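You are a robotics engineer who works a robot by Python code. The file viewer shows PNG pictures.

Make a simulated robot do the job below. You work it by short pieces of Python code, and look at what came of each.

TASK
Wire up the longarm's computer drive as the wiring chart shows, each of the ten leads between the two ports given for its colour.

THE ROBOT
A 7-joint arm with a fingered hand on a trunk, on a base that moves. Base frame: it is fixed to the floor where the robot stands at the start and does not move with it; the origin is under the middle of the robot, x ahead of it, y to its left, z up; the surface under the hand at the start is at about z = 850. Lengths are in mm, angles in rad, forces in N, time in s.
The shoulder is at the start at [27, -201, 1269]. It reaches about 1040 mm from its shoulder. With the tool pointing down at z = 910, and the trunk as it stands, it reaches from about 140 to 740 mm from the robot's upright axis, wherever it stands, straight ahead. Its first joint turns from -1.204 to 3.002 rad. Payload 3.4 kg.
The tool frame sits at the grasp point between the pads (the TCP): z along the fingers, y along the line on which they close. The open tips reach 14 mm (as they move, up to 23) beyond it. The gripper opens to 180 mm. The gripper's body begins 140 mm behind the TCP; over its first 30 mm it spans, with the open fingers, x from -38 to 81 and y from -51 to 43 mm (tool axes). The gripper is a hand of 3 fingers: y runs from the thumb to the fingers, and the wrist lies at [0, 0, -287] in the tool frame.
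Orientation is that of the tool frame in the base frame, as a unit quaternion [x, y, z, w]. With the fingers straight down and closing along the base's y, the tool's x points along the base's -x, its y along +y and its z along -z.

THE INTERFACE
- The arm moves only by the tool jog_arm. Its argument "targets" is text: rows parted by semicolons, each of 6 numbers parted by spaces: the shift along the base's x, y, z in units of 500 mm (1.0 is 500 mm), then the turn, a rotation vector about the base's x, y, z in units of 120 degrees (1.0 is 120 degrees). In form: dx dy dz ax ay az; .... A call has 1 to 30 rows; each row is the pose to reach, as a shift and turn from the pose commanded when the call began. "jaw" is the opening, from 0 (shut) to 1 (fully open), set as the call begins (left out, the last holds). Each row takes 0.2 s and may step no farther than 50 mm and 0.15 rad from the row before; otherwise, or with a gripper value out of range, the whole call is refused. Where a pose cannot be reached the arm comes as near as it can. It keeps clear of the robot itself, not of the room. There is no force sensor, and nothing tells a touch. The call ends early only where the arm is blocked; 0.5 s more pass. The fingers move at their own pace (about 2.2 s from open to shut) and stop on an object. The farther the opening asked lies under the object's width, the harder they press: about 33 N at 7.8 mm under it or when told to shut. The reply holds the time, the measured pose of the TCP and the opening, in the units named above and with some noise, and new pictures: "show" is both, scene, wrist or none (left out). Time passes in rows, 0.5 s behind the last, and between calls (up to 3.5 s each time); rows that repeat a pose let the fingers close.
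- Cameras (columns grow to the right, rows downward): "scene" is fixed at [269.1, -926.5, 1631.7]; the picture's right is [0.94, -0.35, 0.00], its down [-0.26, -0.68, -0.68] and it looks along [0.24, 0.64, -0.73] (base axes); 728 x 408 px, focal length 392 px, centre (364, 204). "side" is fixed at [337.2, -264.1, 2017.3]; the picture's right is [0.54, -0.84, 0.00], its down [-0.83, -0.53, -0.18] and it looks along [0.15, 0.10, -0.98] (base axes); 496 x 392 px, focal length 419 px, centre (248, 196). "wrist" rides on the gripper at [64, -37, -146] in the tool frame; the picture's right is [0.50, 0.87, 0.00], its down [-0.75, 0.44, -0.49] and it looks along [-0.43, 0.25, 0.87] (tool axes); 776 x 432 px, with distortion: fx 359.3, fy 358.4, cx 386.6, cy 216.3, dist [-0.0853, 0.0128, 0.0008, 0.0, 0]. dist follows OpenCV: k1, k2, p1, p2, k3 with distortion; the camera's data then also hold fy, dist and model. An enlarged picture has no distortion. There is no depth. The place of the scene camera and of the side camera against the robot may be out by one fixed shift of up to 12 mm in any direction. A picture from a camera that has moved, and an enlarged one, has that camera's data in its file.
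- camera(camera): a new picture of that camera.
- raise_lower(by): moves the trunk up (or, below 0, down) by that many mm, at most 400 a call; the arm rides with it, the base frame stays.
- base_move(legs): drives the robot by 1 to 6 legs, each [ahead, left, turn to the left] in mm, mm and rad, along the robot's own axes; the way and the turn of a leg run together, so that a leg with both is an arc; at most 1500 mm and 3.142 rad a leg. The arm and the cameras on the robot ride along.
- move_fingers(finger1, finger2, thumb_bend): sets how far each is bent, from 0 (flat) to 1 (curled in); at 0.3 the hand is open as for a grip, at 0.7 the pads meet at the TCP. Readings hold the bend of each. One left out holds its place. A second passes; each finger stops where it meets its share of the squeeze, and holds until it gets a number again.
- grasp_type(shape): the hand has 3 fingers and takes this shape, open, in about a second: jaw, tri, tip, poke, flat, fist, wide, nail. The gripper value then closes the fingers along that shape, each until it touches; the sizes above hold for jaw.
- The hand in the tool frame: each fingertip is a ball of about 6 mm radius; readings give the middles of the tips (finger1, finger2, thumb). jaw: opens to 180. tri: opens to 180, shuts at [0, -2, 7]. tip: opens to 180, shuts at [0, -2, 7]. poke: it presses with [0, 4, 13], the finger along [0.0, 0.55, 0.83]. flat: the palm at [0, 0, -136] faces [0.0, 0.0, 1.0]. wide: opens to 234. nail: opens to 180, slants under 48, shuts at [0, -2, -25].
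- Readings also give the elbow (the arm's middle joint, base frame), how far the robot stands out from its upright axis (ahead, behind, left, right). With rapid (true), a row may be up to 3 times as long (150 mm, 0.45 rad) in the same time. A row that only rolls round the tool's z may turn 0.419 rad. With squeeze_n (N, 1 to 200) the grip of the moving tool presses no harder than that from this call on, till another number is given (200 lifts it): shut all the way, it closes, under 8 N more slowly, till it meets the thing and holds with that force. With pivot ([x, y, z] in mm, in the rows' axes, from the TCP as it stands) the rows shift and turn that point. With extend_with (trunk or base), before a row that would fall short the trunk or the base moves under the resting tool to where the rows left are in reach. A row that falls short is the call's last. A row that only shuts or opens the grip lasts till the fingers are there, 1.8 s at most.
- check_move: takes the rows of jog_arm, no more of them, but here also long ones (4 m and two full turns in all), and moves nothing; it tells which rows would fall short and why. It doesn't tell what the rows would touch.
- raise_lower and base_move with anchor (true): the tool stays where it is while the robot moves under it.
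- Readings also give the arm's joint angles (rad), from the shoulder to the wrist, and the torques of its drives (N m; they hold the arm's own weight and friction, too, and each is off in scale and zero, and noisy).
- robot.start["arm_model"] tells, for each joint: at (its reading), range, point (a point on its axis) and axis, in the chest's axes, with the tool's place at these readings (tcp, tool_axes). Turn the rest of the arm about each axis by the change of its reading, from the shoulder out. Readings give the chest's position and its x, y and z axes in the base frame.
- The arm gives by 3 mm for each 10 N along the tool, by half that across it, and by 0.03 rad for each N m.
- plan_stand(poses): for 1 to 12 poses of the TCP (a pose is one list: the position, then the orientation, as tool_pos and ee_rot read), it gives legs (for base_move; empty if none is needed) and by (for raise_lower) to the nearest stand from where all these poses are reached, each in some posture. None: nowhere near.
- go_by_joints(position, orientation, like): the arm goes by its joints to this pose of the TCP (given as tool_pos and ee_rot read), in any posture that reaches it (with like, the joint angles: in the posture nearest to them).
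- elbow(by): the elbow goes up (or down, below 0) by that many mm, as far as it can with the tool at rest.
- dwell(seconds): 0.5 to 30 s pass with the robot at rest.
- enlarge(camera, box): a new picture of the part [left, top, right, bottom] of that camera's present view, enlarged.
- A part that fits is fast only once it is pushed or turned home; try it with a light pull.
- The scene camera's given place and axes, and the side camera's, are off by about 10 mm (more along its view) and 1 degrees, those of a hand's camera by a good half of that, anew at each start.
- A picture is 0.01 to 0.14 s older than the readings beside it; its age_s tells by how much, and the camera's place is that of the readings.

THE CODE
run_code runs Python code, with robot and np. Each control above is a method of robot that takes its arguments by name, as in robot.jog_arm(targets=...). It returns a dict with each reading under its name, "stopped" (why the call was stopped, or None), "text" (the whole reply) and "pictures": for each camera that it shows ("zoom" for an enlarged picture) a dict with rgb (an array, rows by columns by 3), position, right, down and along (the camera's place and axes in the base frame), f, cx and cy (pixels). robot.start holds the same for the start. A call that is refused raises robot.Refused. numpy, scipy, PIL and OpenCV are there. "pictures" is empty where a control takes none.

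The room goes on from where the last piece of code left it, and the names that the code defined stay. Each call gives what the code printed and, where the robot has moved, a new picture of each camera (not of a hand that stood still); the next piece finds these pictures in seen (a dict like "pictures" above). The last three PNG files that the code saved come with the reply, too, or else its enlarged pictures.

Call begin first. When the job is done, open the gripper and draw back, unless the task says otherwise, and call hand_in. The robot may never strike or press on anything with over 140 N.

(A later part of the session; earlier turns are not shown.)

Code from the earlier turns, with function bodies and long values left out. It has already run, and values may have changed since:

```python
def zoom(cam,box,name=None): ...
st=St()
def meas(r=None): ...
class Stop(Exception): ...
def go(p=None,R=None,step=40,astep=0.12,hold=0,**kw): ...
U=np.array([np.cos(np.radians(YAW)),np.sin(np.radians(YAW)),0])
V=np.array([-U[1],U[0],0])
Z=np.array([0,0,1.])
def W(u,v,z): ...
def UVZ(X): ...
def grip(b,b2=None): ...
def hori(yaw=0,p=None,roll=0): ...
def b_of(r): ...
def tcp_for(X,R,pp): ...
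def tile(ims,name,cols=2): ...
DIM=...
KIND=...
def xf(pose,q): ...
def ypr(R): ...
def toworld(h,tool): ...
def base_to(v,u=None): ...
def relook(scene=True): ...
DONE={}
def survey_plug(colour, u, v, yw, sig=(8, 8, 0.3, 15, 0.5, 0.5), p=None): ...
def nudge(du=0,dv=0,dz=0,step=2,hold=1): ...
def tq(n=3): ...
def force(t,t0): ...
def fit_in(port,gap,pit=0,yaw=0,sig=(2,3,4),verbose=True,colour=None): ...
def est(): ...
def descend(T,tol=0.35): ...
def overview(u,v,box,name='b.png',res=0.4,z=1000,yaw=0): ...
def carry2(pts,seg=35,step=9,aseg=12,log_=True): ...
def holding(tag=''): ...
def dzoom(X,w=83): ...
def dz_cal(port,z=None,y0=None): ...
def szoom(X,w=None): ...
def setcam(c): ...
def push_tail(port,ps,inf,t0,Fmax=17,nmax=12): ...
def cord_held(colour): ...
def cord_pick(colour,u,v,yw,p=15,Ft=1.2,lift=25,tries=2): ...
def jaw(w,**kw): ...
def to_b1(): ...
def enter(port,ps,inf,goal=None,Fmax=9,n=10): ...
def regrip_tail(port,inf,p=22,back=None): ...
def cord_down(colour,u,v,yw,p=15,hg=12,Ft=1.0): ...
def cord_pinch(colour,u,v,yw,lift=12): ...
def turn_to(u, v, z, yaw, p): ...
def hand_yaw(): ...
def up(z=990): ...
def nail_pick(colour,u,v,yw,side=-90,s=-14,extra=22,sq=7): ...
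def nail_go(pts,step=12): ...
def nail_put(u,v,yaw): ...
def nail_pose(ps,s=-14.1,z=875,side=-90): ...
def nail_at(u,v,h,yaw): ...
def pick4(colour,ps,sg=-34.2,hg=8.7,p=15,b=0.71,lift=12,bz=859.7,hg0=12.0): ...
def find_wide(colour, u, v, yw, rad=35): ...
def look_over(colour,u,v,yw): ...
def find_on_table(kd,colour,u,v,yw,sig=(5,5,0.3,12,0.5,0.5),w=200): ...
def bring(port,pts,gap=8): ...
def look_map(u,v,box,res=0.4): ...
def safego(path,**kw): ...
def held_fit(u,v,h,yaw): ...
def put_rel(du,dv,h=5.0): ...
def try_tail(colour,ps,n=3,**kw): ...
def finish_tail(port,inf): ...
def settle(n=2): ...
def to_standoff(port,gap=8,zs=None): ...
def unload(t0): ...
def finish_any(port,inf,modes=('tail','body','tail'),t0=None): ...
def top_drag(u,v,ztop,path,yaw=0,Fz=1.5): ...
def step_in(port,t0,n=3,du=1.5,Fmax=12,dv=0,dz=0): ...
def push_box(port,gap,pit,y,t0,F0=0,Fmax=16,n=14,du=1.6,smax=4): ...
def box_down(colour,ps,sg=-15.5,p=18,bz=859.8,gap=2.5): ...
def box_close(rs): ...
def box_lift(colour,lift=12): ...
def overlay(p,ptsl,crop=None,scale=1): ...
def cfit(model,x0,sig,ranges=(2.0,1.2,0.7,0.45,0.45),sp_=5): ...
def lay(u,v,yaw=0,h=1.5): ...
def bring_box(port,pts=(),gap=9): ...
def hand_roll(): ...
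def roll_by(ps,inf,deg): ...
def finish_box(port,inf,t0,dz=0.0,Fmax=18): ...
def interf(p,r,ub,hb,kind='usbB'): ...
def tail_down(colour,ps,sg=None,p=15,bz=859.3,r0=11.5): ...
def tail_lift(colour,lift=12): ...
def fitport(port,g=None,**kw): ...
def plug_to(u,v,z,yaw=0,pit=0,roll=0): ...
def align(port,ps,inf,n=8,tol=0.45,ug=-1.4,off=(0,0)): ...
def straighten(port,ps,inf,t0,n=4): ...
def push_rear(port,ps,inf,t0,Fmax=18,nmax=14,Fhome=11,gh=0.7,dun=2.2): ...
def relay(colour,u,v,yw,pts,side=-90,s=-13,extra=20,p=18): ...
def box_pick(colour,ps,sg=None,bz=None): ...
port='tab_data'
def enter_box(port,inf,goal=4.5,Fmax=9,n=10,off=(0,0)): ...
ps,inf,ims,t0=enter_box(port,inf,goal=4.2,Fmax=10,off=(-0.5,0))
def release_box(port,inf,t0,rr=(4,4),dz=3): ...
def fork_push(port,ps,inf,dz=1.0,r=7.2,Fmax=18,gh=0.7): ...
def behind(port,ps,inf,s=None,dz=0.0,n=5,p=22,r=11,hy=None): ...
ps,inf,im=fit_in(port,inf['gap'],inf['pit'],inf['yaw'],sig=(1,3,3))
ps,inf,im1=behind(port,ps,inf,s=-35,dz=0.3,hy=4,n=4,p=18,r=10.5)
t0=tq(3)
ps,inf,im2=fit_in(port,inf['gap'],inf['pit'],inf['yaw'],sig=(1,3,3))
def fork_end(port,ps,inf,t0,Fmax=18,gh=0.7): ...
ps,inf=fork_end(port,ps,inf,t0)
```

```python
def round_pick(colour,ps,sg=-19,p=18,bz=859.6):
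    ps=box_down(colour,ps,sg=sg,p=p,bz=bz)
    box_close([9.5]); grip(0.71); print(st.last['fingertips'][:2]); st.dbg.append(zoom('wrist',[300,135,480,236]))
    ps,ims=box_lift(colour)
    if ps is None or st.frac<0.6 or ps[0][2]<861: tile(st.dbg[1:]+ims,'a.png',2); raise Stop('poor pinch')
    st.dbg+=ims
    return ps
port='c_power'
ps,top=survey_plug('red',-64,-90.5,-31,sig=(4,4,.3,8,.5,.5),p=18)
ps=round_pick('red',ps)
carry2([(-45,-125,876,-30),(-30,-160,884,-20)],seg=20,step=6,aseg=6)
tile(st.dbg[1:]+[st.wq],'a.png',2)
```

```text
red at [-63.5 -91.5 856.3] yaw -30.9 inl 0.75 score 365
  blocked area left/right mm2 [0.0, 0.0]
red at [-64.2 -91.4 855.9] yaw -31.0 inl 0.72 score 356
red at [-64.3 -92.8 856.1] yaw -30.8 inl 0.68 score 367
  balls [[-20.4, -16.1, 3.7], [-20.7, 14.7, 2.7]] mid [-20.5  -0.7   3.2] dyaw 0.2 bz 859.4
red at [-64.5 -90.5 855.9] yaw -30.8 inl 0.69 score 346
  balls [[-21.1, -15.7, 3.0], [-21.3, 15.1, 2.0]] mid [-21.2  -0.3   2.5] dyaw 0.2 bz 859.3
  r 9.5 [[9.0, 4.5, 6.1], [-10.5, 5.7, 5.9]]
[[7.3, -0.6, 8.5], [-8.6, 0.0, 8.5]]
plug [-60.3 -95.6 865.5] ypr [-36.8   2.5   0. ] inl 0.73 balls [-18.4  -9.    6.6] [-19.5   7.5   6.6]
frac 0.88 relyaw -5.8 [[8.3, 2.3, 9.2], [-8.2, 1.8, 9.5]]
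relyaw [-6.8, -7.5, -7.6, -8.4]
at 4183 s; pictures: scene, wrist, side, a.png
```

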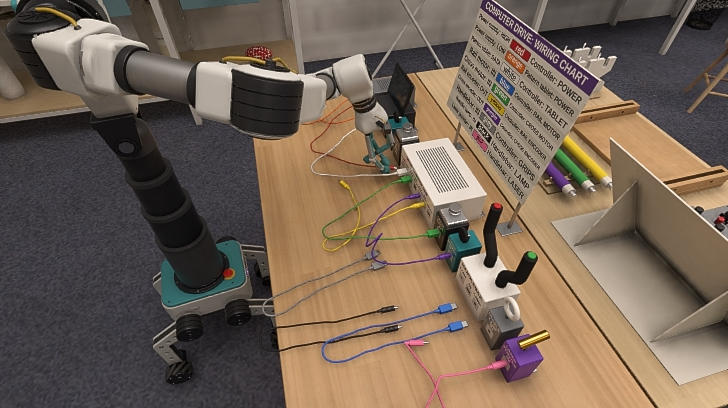

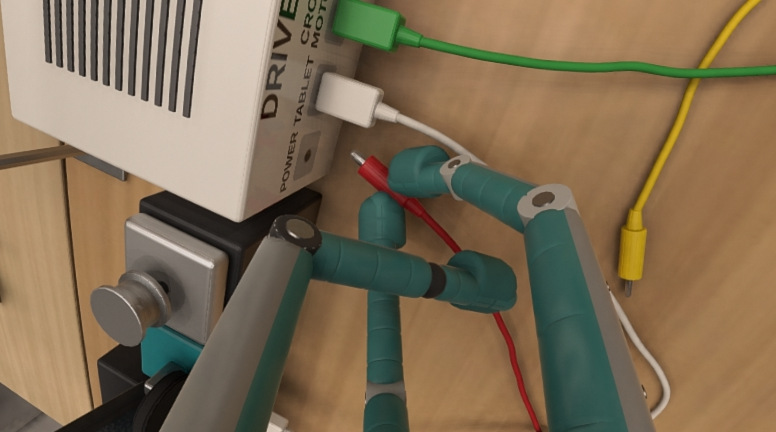

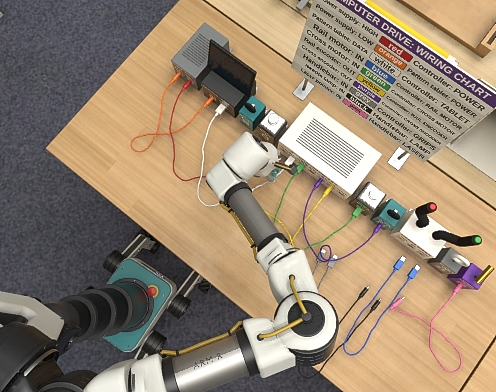

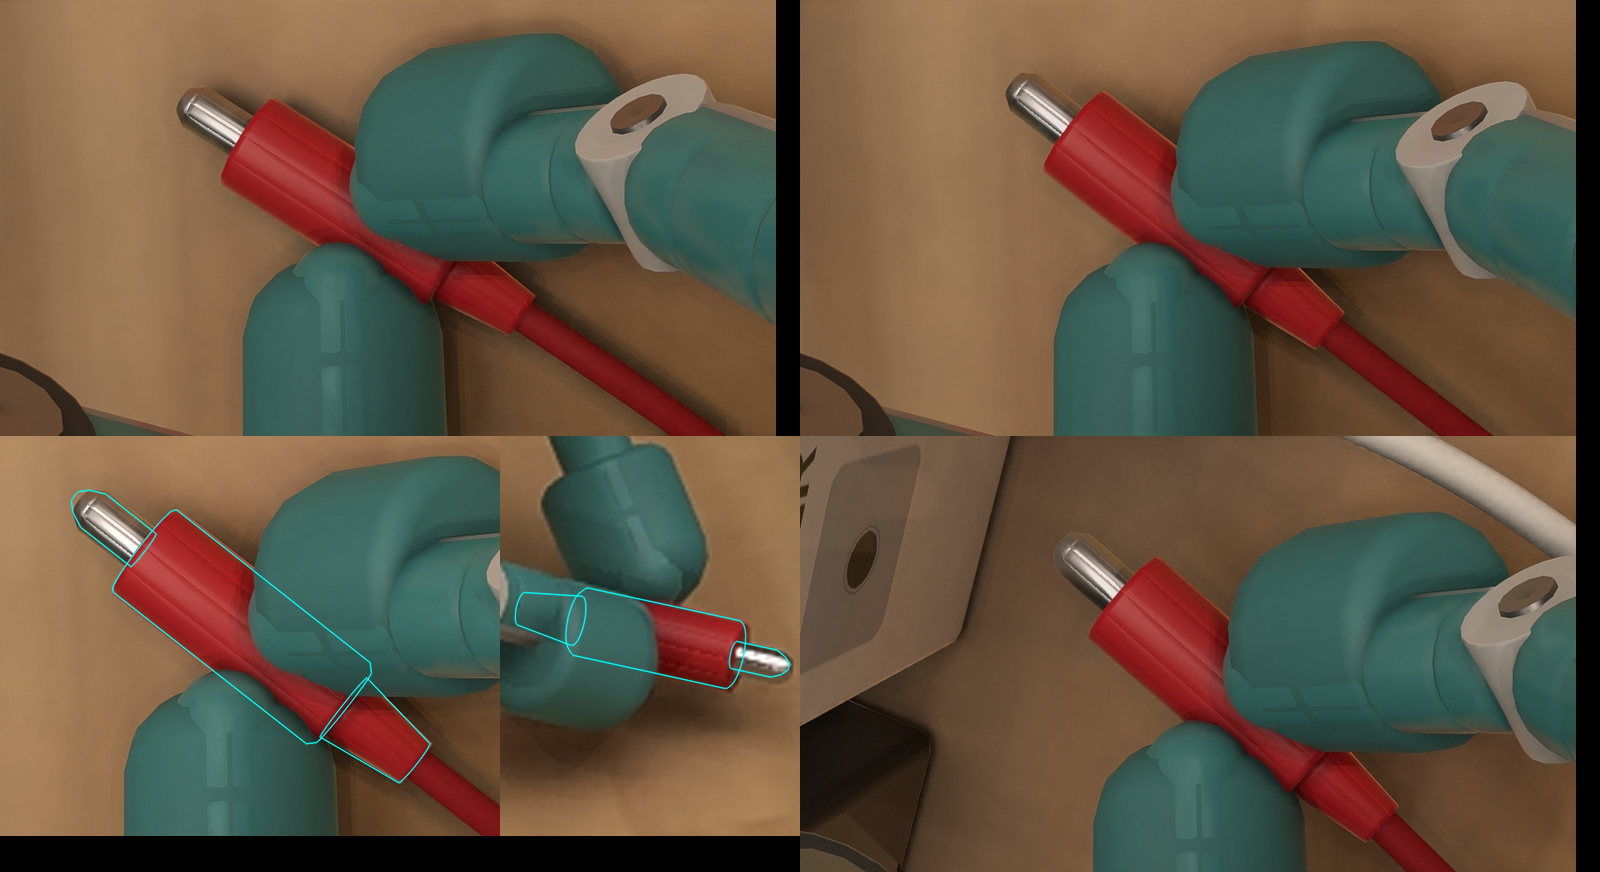

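```python
carry2([(-21,-161,889,-3)],seg=20,step=6,aseg=9)
ps,inf,im=fitport(port,sig=(2.5,2.5,2.5,3,3,3)); ps,inf,ims=align(port,ps,inf,ug=-1.3,n=6,tol=0.55)
tile([im]+ims[-1:],'a.png',1)
```

```text
LOST near [ -21. -167.  889.] frac 0.00
Traceback (most recent call last):
  File "code324", line 1, in <module>
    carry2([(-21,-161,889,-3)],seg=20,step=6,aseg=9)
    ~~~~~~^^^^^^^^^^^^^^^^^^^^^^^^^^^^^^^^^^^^^^^^^^
  File "code140", line 15, in carry2
    go(W(*q)-R.apply(st.H[0]),R,step=step,astep=0.05); o.append(round(quicklook(),1))
                                                                      ~~~~~~~~~^^
  File "code140", line 5, in quicklook
    if fr<0.55: print('LOST near',UVZ(g[0]).round(0),'frac %.2f'%fr); raise Stop('grip')
                                                                      ^^^^^^^^^^^^^^^^^^
Stop: grip
at 4186 s; pictures: scene, wrist, side, 6975_zoom.png, 6977_zoom.png
```

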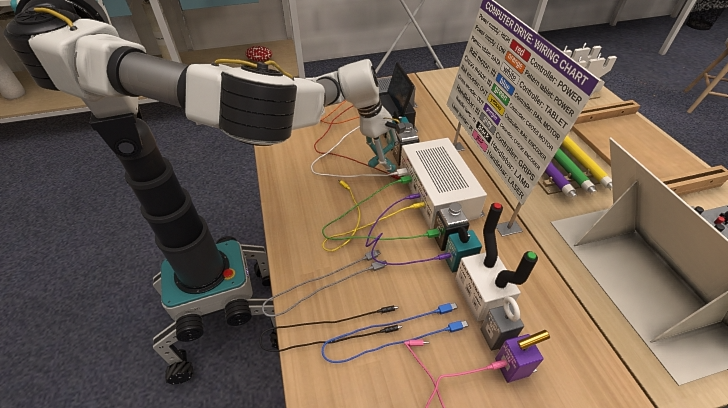

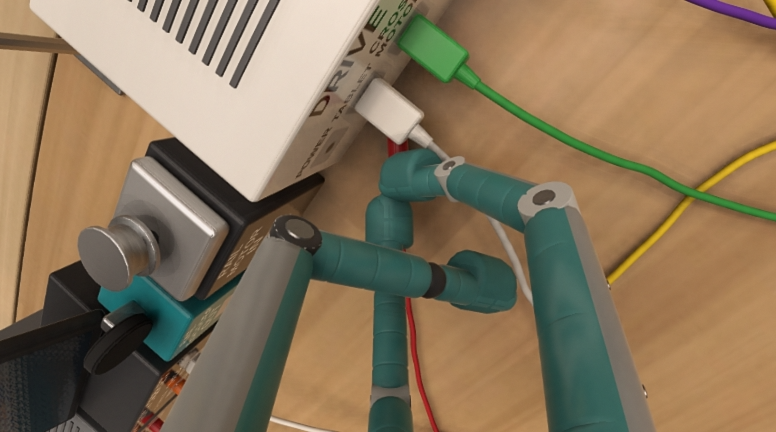

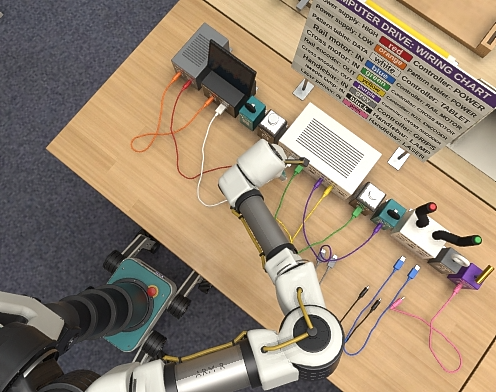

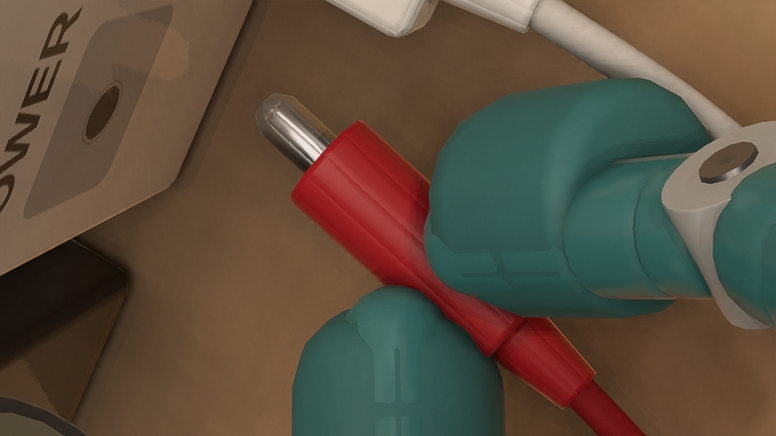

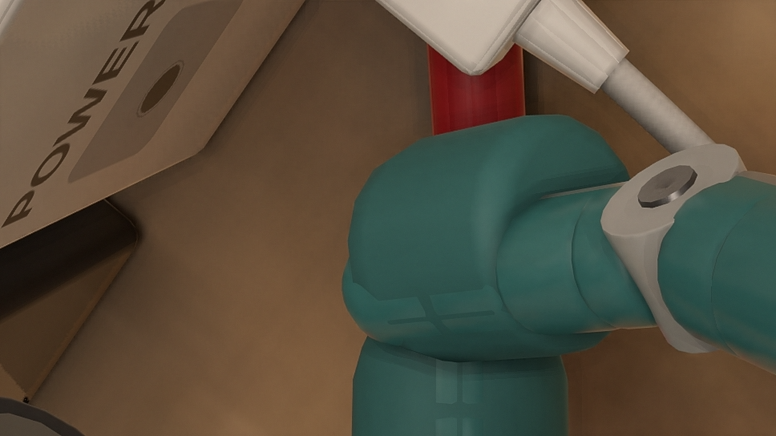

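```python
go(st.p+Z*25-U*25+V*10,step=10); grip(b_of(25))
overview(-110,-130,(10,-260,40,-260),z=960,res=0.3,yaw=-25)
```

```text
at 4196 s; pictures: scene, wrist, side, b.png
```

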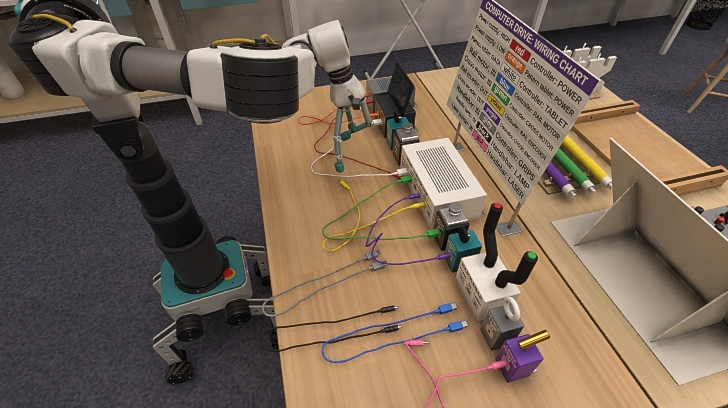

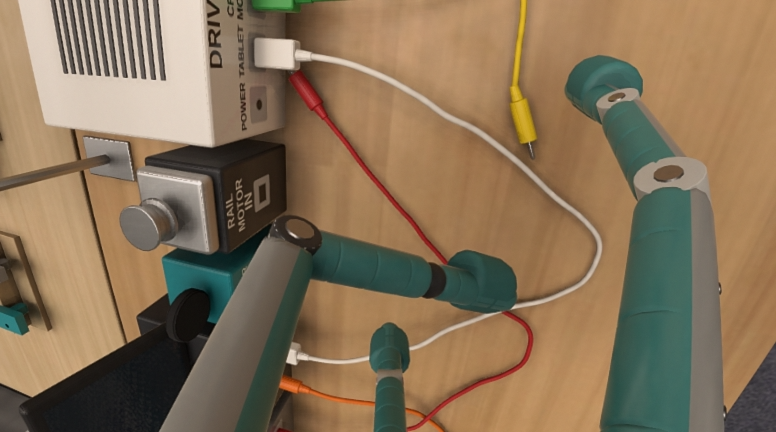

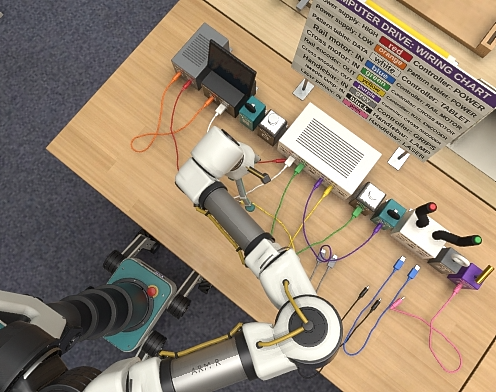

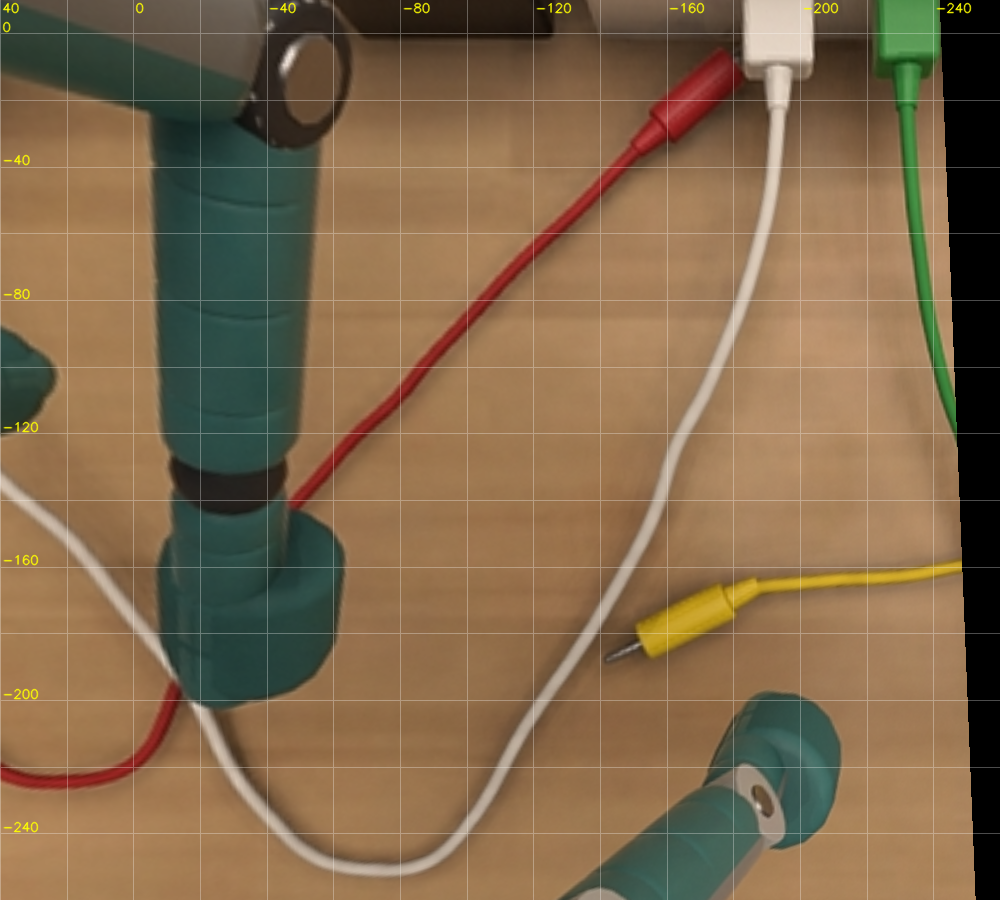

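```python
c,y2=cord_pinch('red',-88,-98,-45,lift=4)
a=zoom('wrist',[300,135,480,236]); q=UVZ(st.p); print(q)
go(st.p-U*30-V*25,hori(-30,15),step=5); b=robot.camera(camera='wrist')['pictures']['wrist']
tile([a,b],'a.png',2)
```

```text
cable at [-88.5 -98.5] yaw -43 width 3.8
down: ball z 859.8 [ 0.8  0.7 -2.3] err [ 0.2 -0.4]
closed [[0.7, -0.1, 5.7], [-6.8, 2.3, 6.5]] [[0.7, -0.1, 5.7], [-6.8, 2.3, 6.5]]
[-87.27 -94.39 870.8 ]
at 4215 s; pictures: scene, wrist, side, a.png
```

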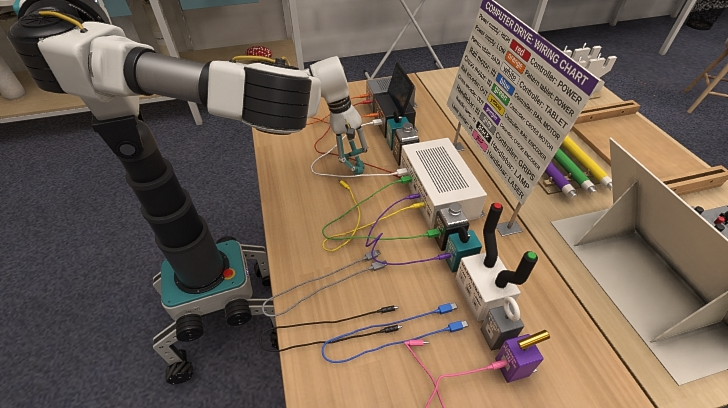

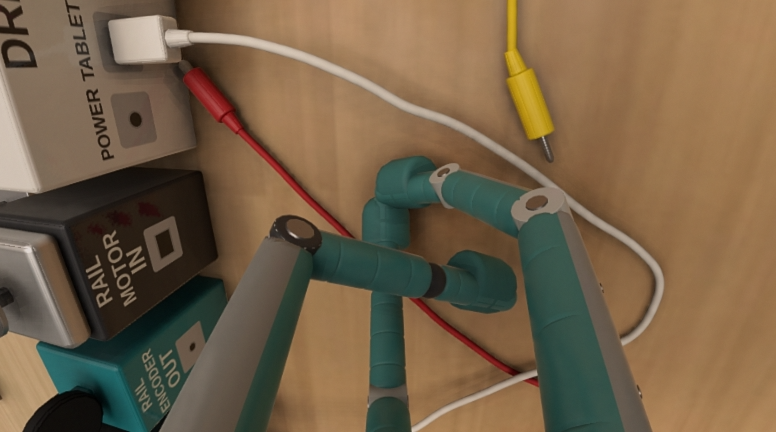

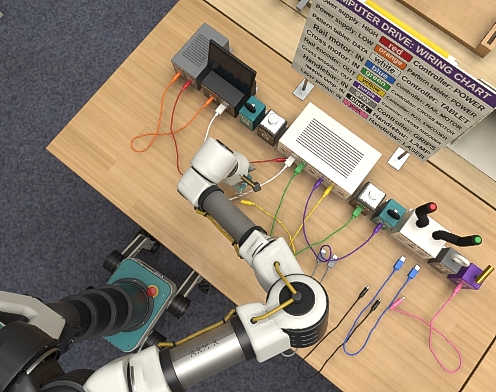

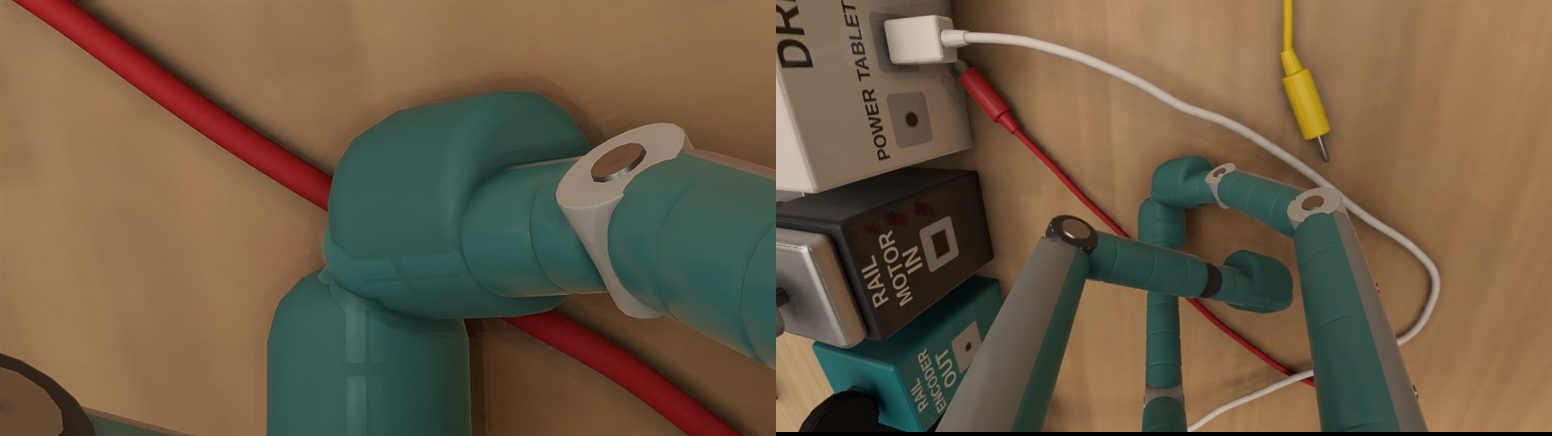

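```python
grip(b_of(24)); go(st.p+Z*45,step=10); safego([(W(-48,-143,915),hori(-45,17))])
ps,im=find_on_table('barrel','red',-8,-180,-47,sig=(6,6,.3,10,.5,.5))
tile([im],'a.png',1)
```

```text
red at [  -8.4 -178.7  855.6] yaw -50.0 inl 0.72 score 380
at 4218 s; pictures: scene, wrist, side, a.png
```

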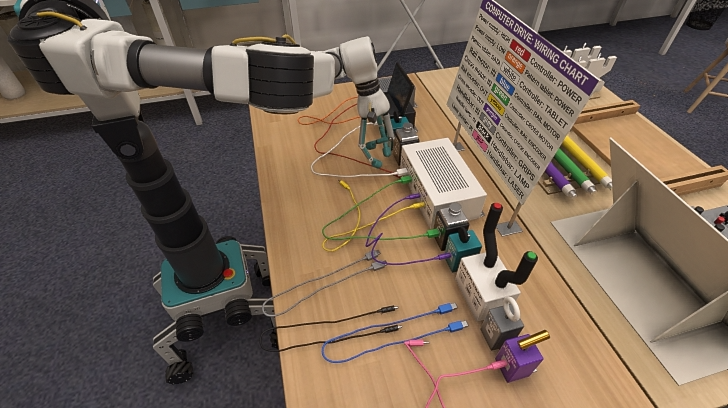

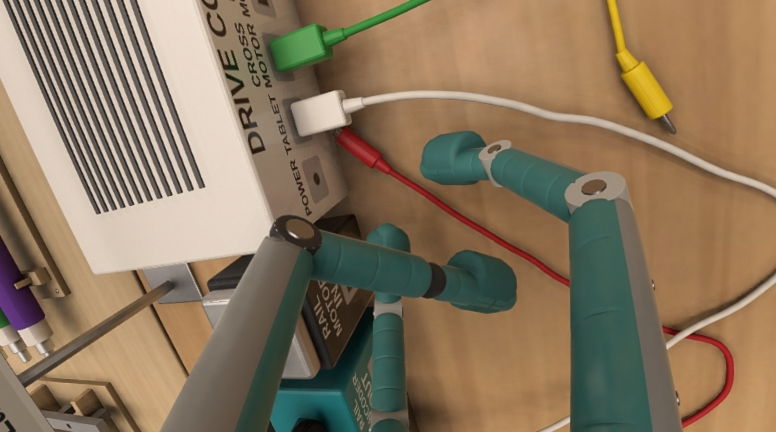

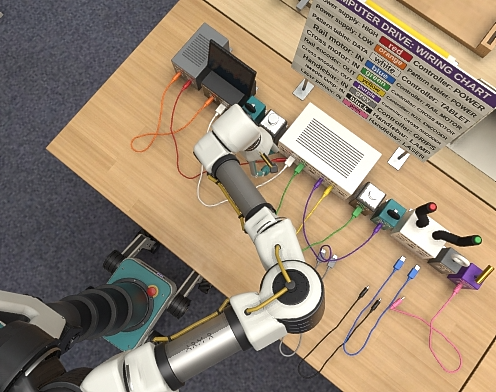

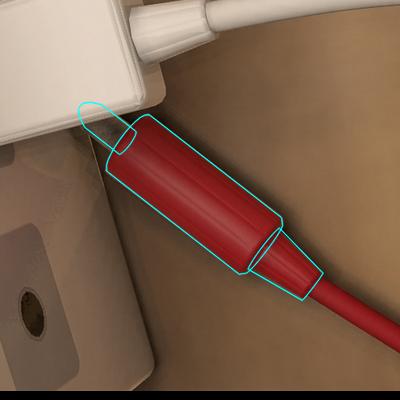

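```python
def tail_down(colour,ps,sg=None,p=15,bz=859.3,r0=11.5,dy=0):
    kd=KIND[colour];d=DIM[kd];pp=np.array([0,4.4,7.1]);yw=ypr(ps[1])[0];R=hori(yw+dy,p); sg=sg or -(d['L']+5.5)
    X=xf(ps,[sg,0,0]);X[2]=bz
    grip(b_of(16))
    go(tcp_for(X+Z*22,R,pp),R,step=10); e=(est()-st.p)*[1,1,0]
    for h in (17,13): go(tcp_for(X+Z*h,R,pp)-e,step=3)
    ps,im0=find_on_table(kd,colour,*UVZ(ps[0])[:2],yw,(1.5,1.5,.3,4,.5,.5)); ps=(ps[0]+(est()-meas()[0])*[1,1,0],ps[1])
    X=xf(ps,[sg,0,0]);X[2]=bz; yw=ypr(ps[1])[0]; R=hori(yw+dy,p); T=tcp_for(X,R,pp)
    go(st.p+(T+Z*10-est()),R,step=5); grip(b_of(r0))
    for h in (7.5,5,3):
        e=T+Z*h-est(); go(st.p+e*[.7,.7,1],step=2)
    t0=tq(4)
    for att in range(3):
        descend(T,tol=0.3); F=force(tq(4),t0)
        if F[2]>-0.9: break
        T=T*[1,1,0]+Z*(est()[2]+0.35*-F[2]+0.5); go(st.p+Z*3.2,step=2); print('  touched',F.round(1))
    st.colour=colour
    for k in range(2):
        ps,im=find_on_table(kd,colour,*UVZ(ps[0])[:2],yw,(1,1,.3,3,.5,.5),w=200); tool=meas()
        b=[ps[1].inv().apply(tool[0]+tool[1].apply(f)-ps[0]) for f in st.last['fingertips'][:2]]; m=np.mean(b,0)
        print('  balls',np.round(b,1).tolist(),'mid',m.round(1),'bz %.1f'%(est()+R.apply(pp))[2])
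        if abs(m[1])<1.0: break
        go(st.p-ps[1].apply([0,m[1]*0.6,0]),step=1,hold=1)
    st.pk=ps; st.dbg=[im]
    return ps
ps=tail_down('red',ps,p=18,dy=10)
grip(0.71); print(st.last['fingertips'][:2]); st.dbg.append(zoom('wrist',[300,135,480,236]))
go(st.p-U*12+V*6+Z*2,step=4)
ps,ims=tail_lift('red',lift=7)
tile(st.dbg+ims,'a.png',2)
```

```text
red at [  -9.6 -179.4  855.2] yaw -49.5 inl 0.73 score 353
red at [  -8.1 -179.7  854.7] yaw -49.4 inl 0.69 score 361
  balls [[-35.0, -10.5, 3.4], [-38.7, 12.7, 3.4]] mid [-36.9   1.1   3.4] bz 859.5
red at [  -8.3 -178.7  855. ] yaw -49.6 inl 0.73 score 360
  balls [[-35.3, -11.6, 3.5], [-39.0, 11.6, 3.6]] mid [-37.1   0.    3.6] bz 859.6
[[3.9, 1.1, 5.9], [-5.7, 0.7, 6.3]]
plug [ -19.5 -178.4  863.3] ypr [-57.3  -0.6  -0. ] inl 0.80 balls [-34.7  -4.5   5.3] [-36.5   4.8   4.7]
frac 0.93 relyaw -17.6 [[4.0, 1.6, 5.8], [-5.4, 0.8, 6.7]]
at 4234 s; pictures: scene, wrist, side, a.png
```

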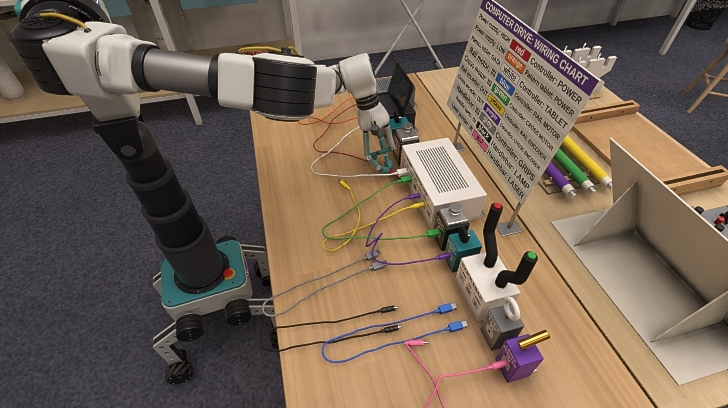

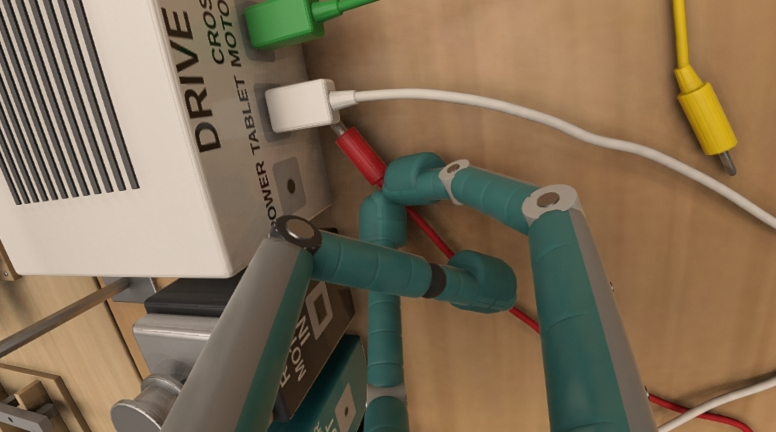

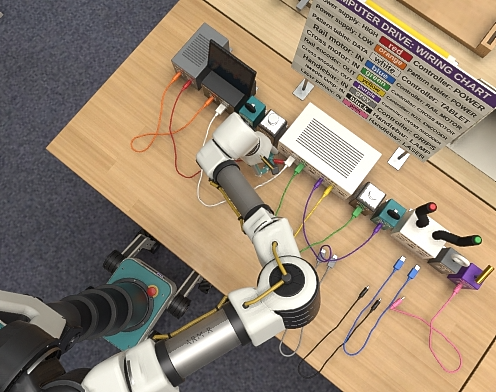

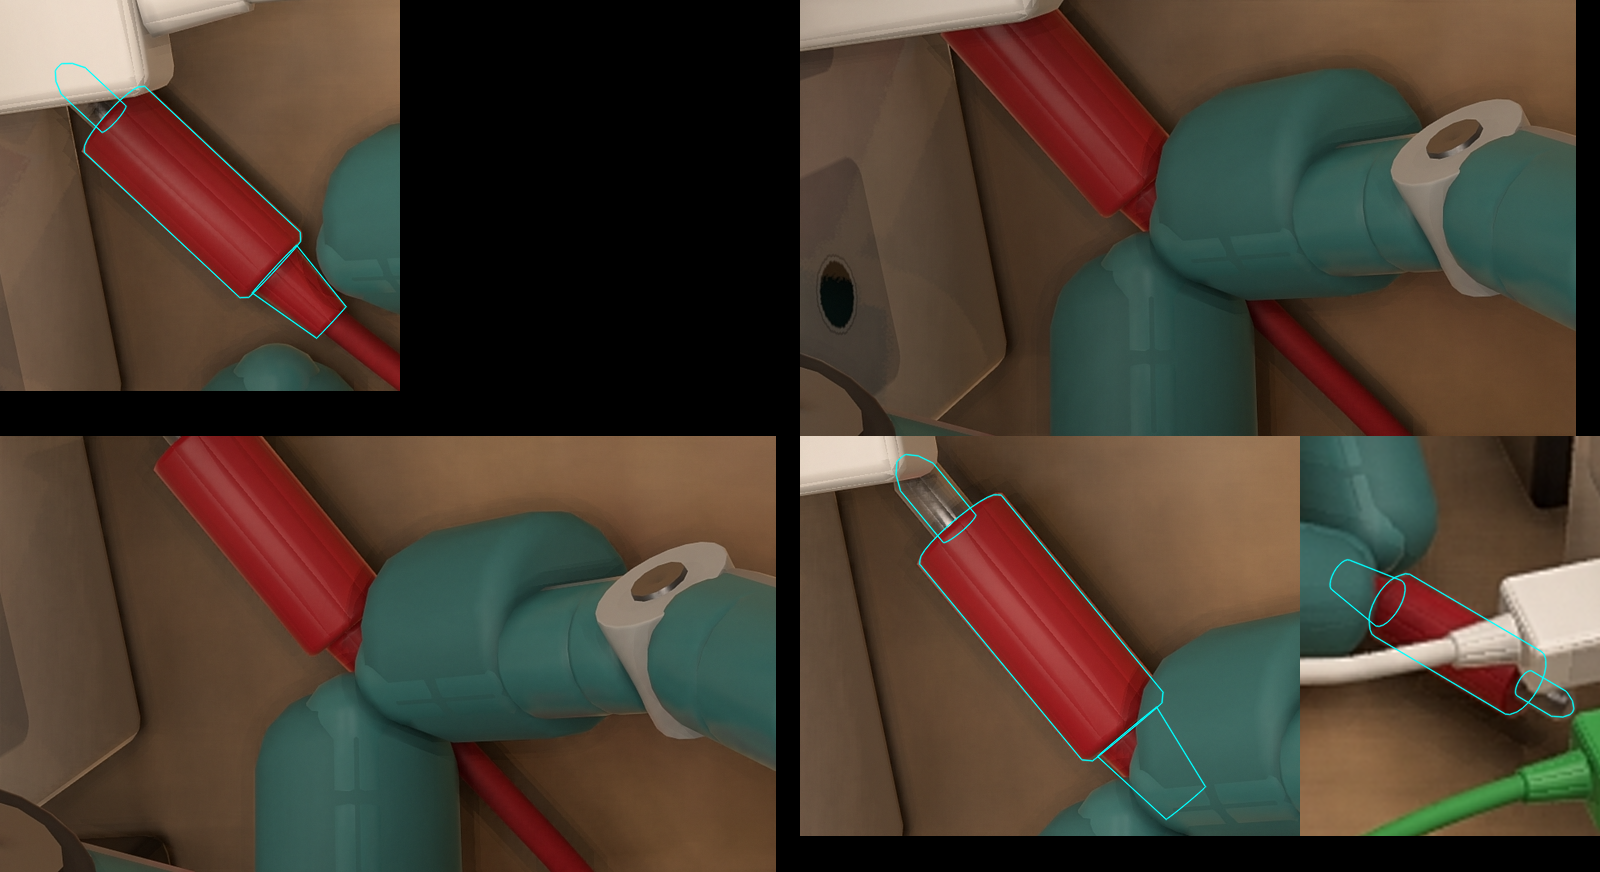

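```python
carry2([(-45,-168,865,-45),(-75,-158,866,-20),(-85,-152,867,-5)],seg=18,step=5,aseg=9)
ps,im=relook(); print(st.last['fingertips'][:2]); tile([im],'a.png',1)
```

```text
relyaw [-18.2, -18.8, -19.5, -21.3, -22.1, -23.5, -24.1]
plug [ -83.9 -157.9  864.2] ypr [-4.9 -5.   0.3] inl 0.84 balls [-36.9  -4.1   5.1] [-36.6   6.1   5.9]
[[2.7, 3.8, 5.2], [-6.5, -0.6, 5.9]]
at 4242 s; pictures: scene, wrist, side, a.png
```

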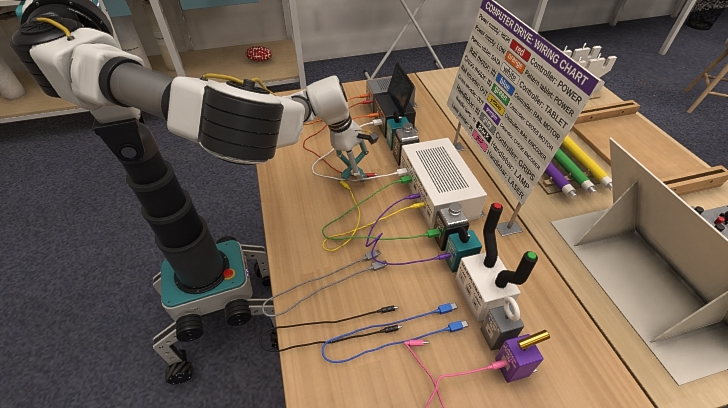

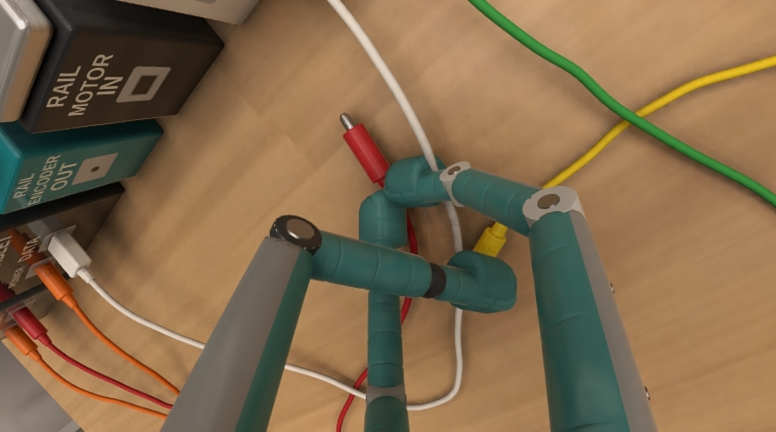

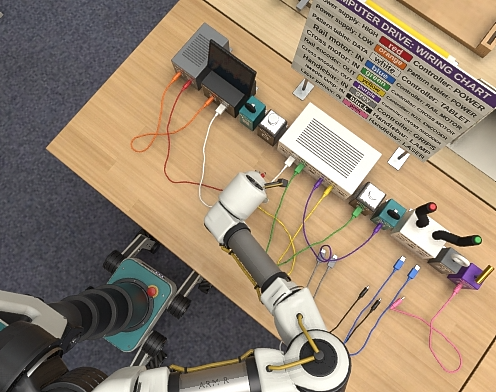

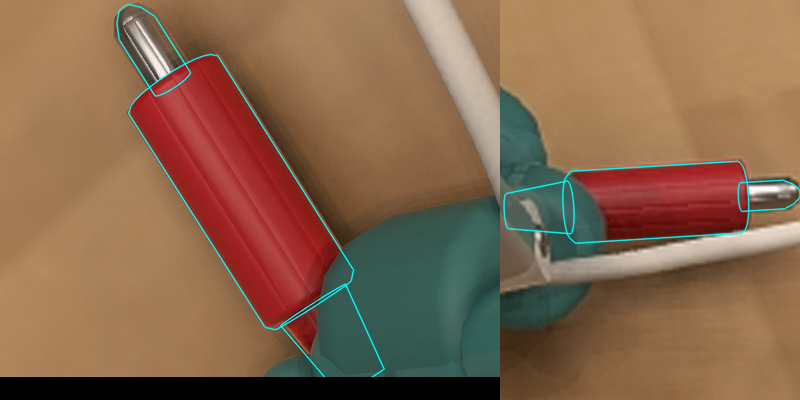

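```python
carry2([(-68,-143,863,-5)],seg=15,step=5,aseg=9)
g=toworld(st.H,meas()); go(st.p-Z*(g[0][2]-858),step=2); grip(b_of(7.5)); grip(b_of(11)); st.last=robot.dwell(seconds=1)
go(st.p+Z*12+V*4,step=4); go(st.p+Z*45,hori(0,17),step=10)
u,v,yw=look_over('red',-68,-143,-5); look_map(-110,-130,(10,-260,40,-260),res=0.3); print(u,v,yw)
```

```text
relyaw [-23.5, -23.3]
blobs [[17.0, -75.0, -170.0, -54.0]]
-74.74197042700769 -170.3252496058452 -54.42280211954372
at 4253 s; pictures: scene, wrist, side, b.png
```

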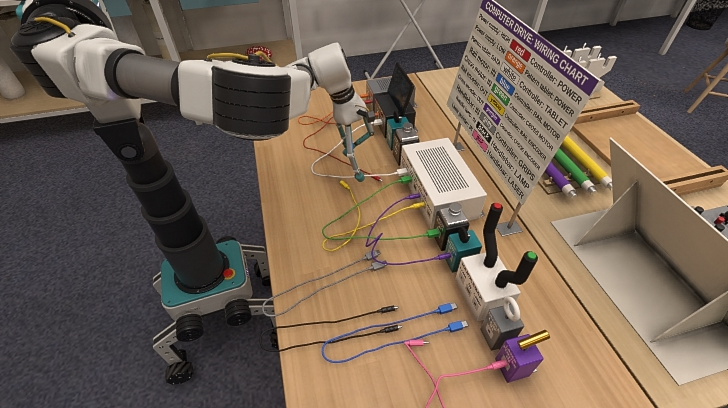

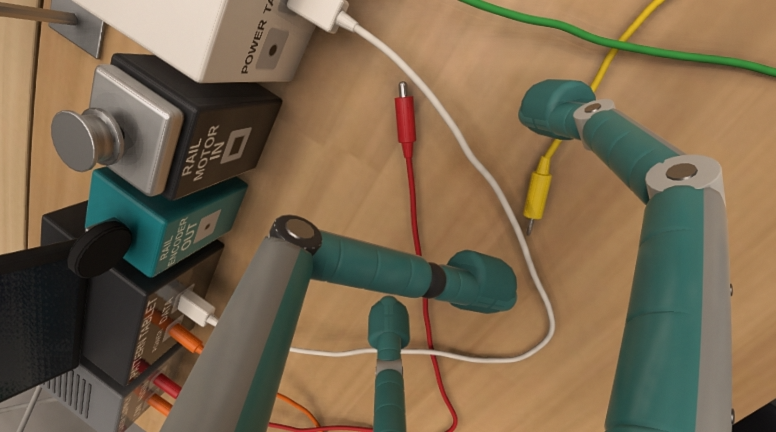

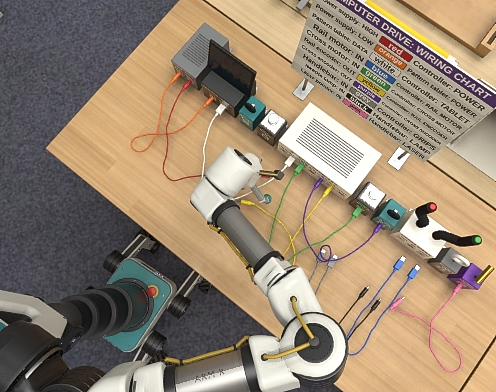

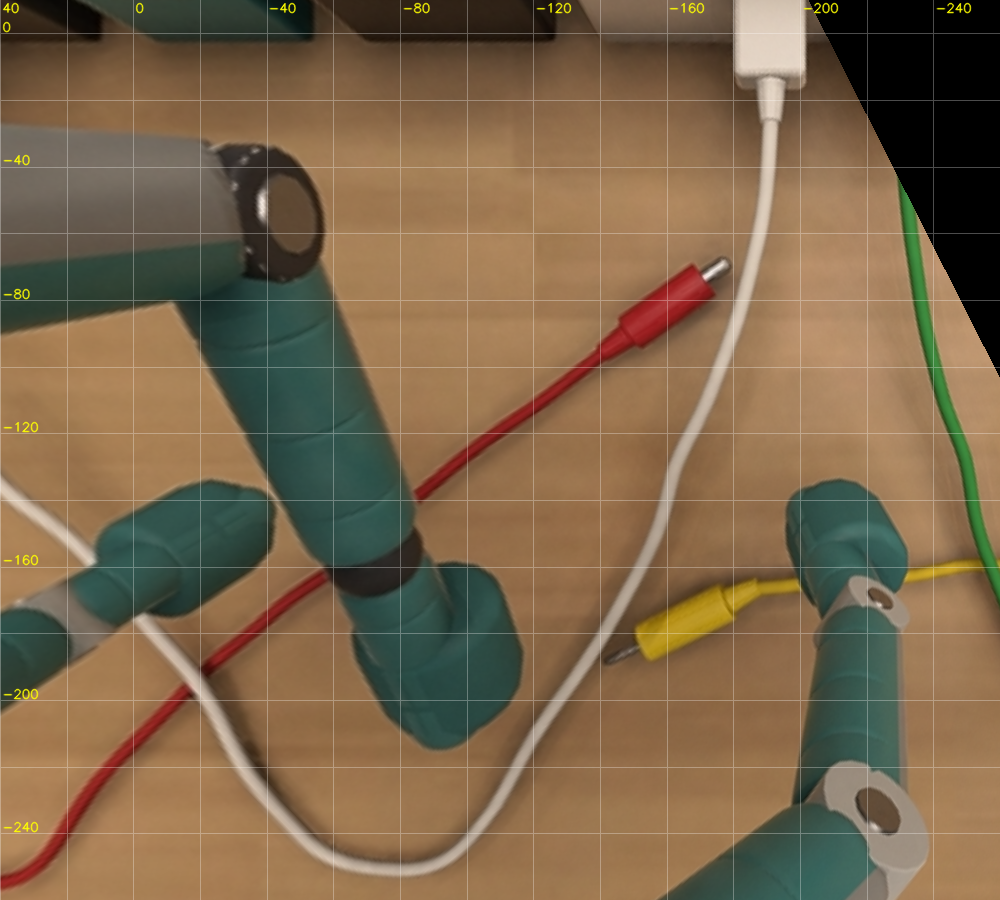

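```python
safego([(W(-105,-140,915),hori(-52,16))]); grip(b_of(24))
ps,im=find_on_table('barrel','red',u,v,yw,sig=(5,5,.3,8,.5,.5))
ps=tail_down('red',ps,p=16,sg=-33.2)
grip(0.71); print(st.last['fingertips'][:2]); st.dbg.append(zoom('wrist',[300,135,480,236]))
ps,ims=tail_lift('red',lift=10)
tile(st.dbg+ims,'a.png',2)
```

```text
red at [ -72.8 -172.6  855.5] yaw -54.4 inl 0.82 score 365
red at [ -73.2 -171.8  854.9] yaw -54.2 inl 0.76 score 357
red at [ -72.3 -172.4  856.7] yaw -54.2 inl 0.77 score 370
  balls [[-34.0, -11.0, 2.1], [-35.2, 11.8, 2.4]] mid [-34.6   0.4   2.2] bz 858.9
[[5.0, 0.8, 6.0], [-4.9, 0.8, 6.8]]
plug [ -71.8 -175.1  865. ] ypr [-54.6  -0.8  -0. ] inl 0.85 balls [-32.8  -4.8   4.6] [-33.3   5.4   4.1]
frac 0.89 relyaw -0.1 [[5.0, 0.8, 6.0], [-5.2, 1.4, 6.4]]
at 4270 s; pictures: scene, wrist, side, a.png
```

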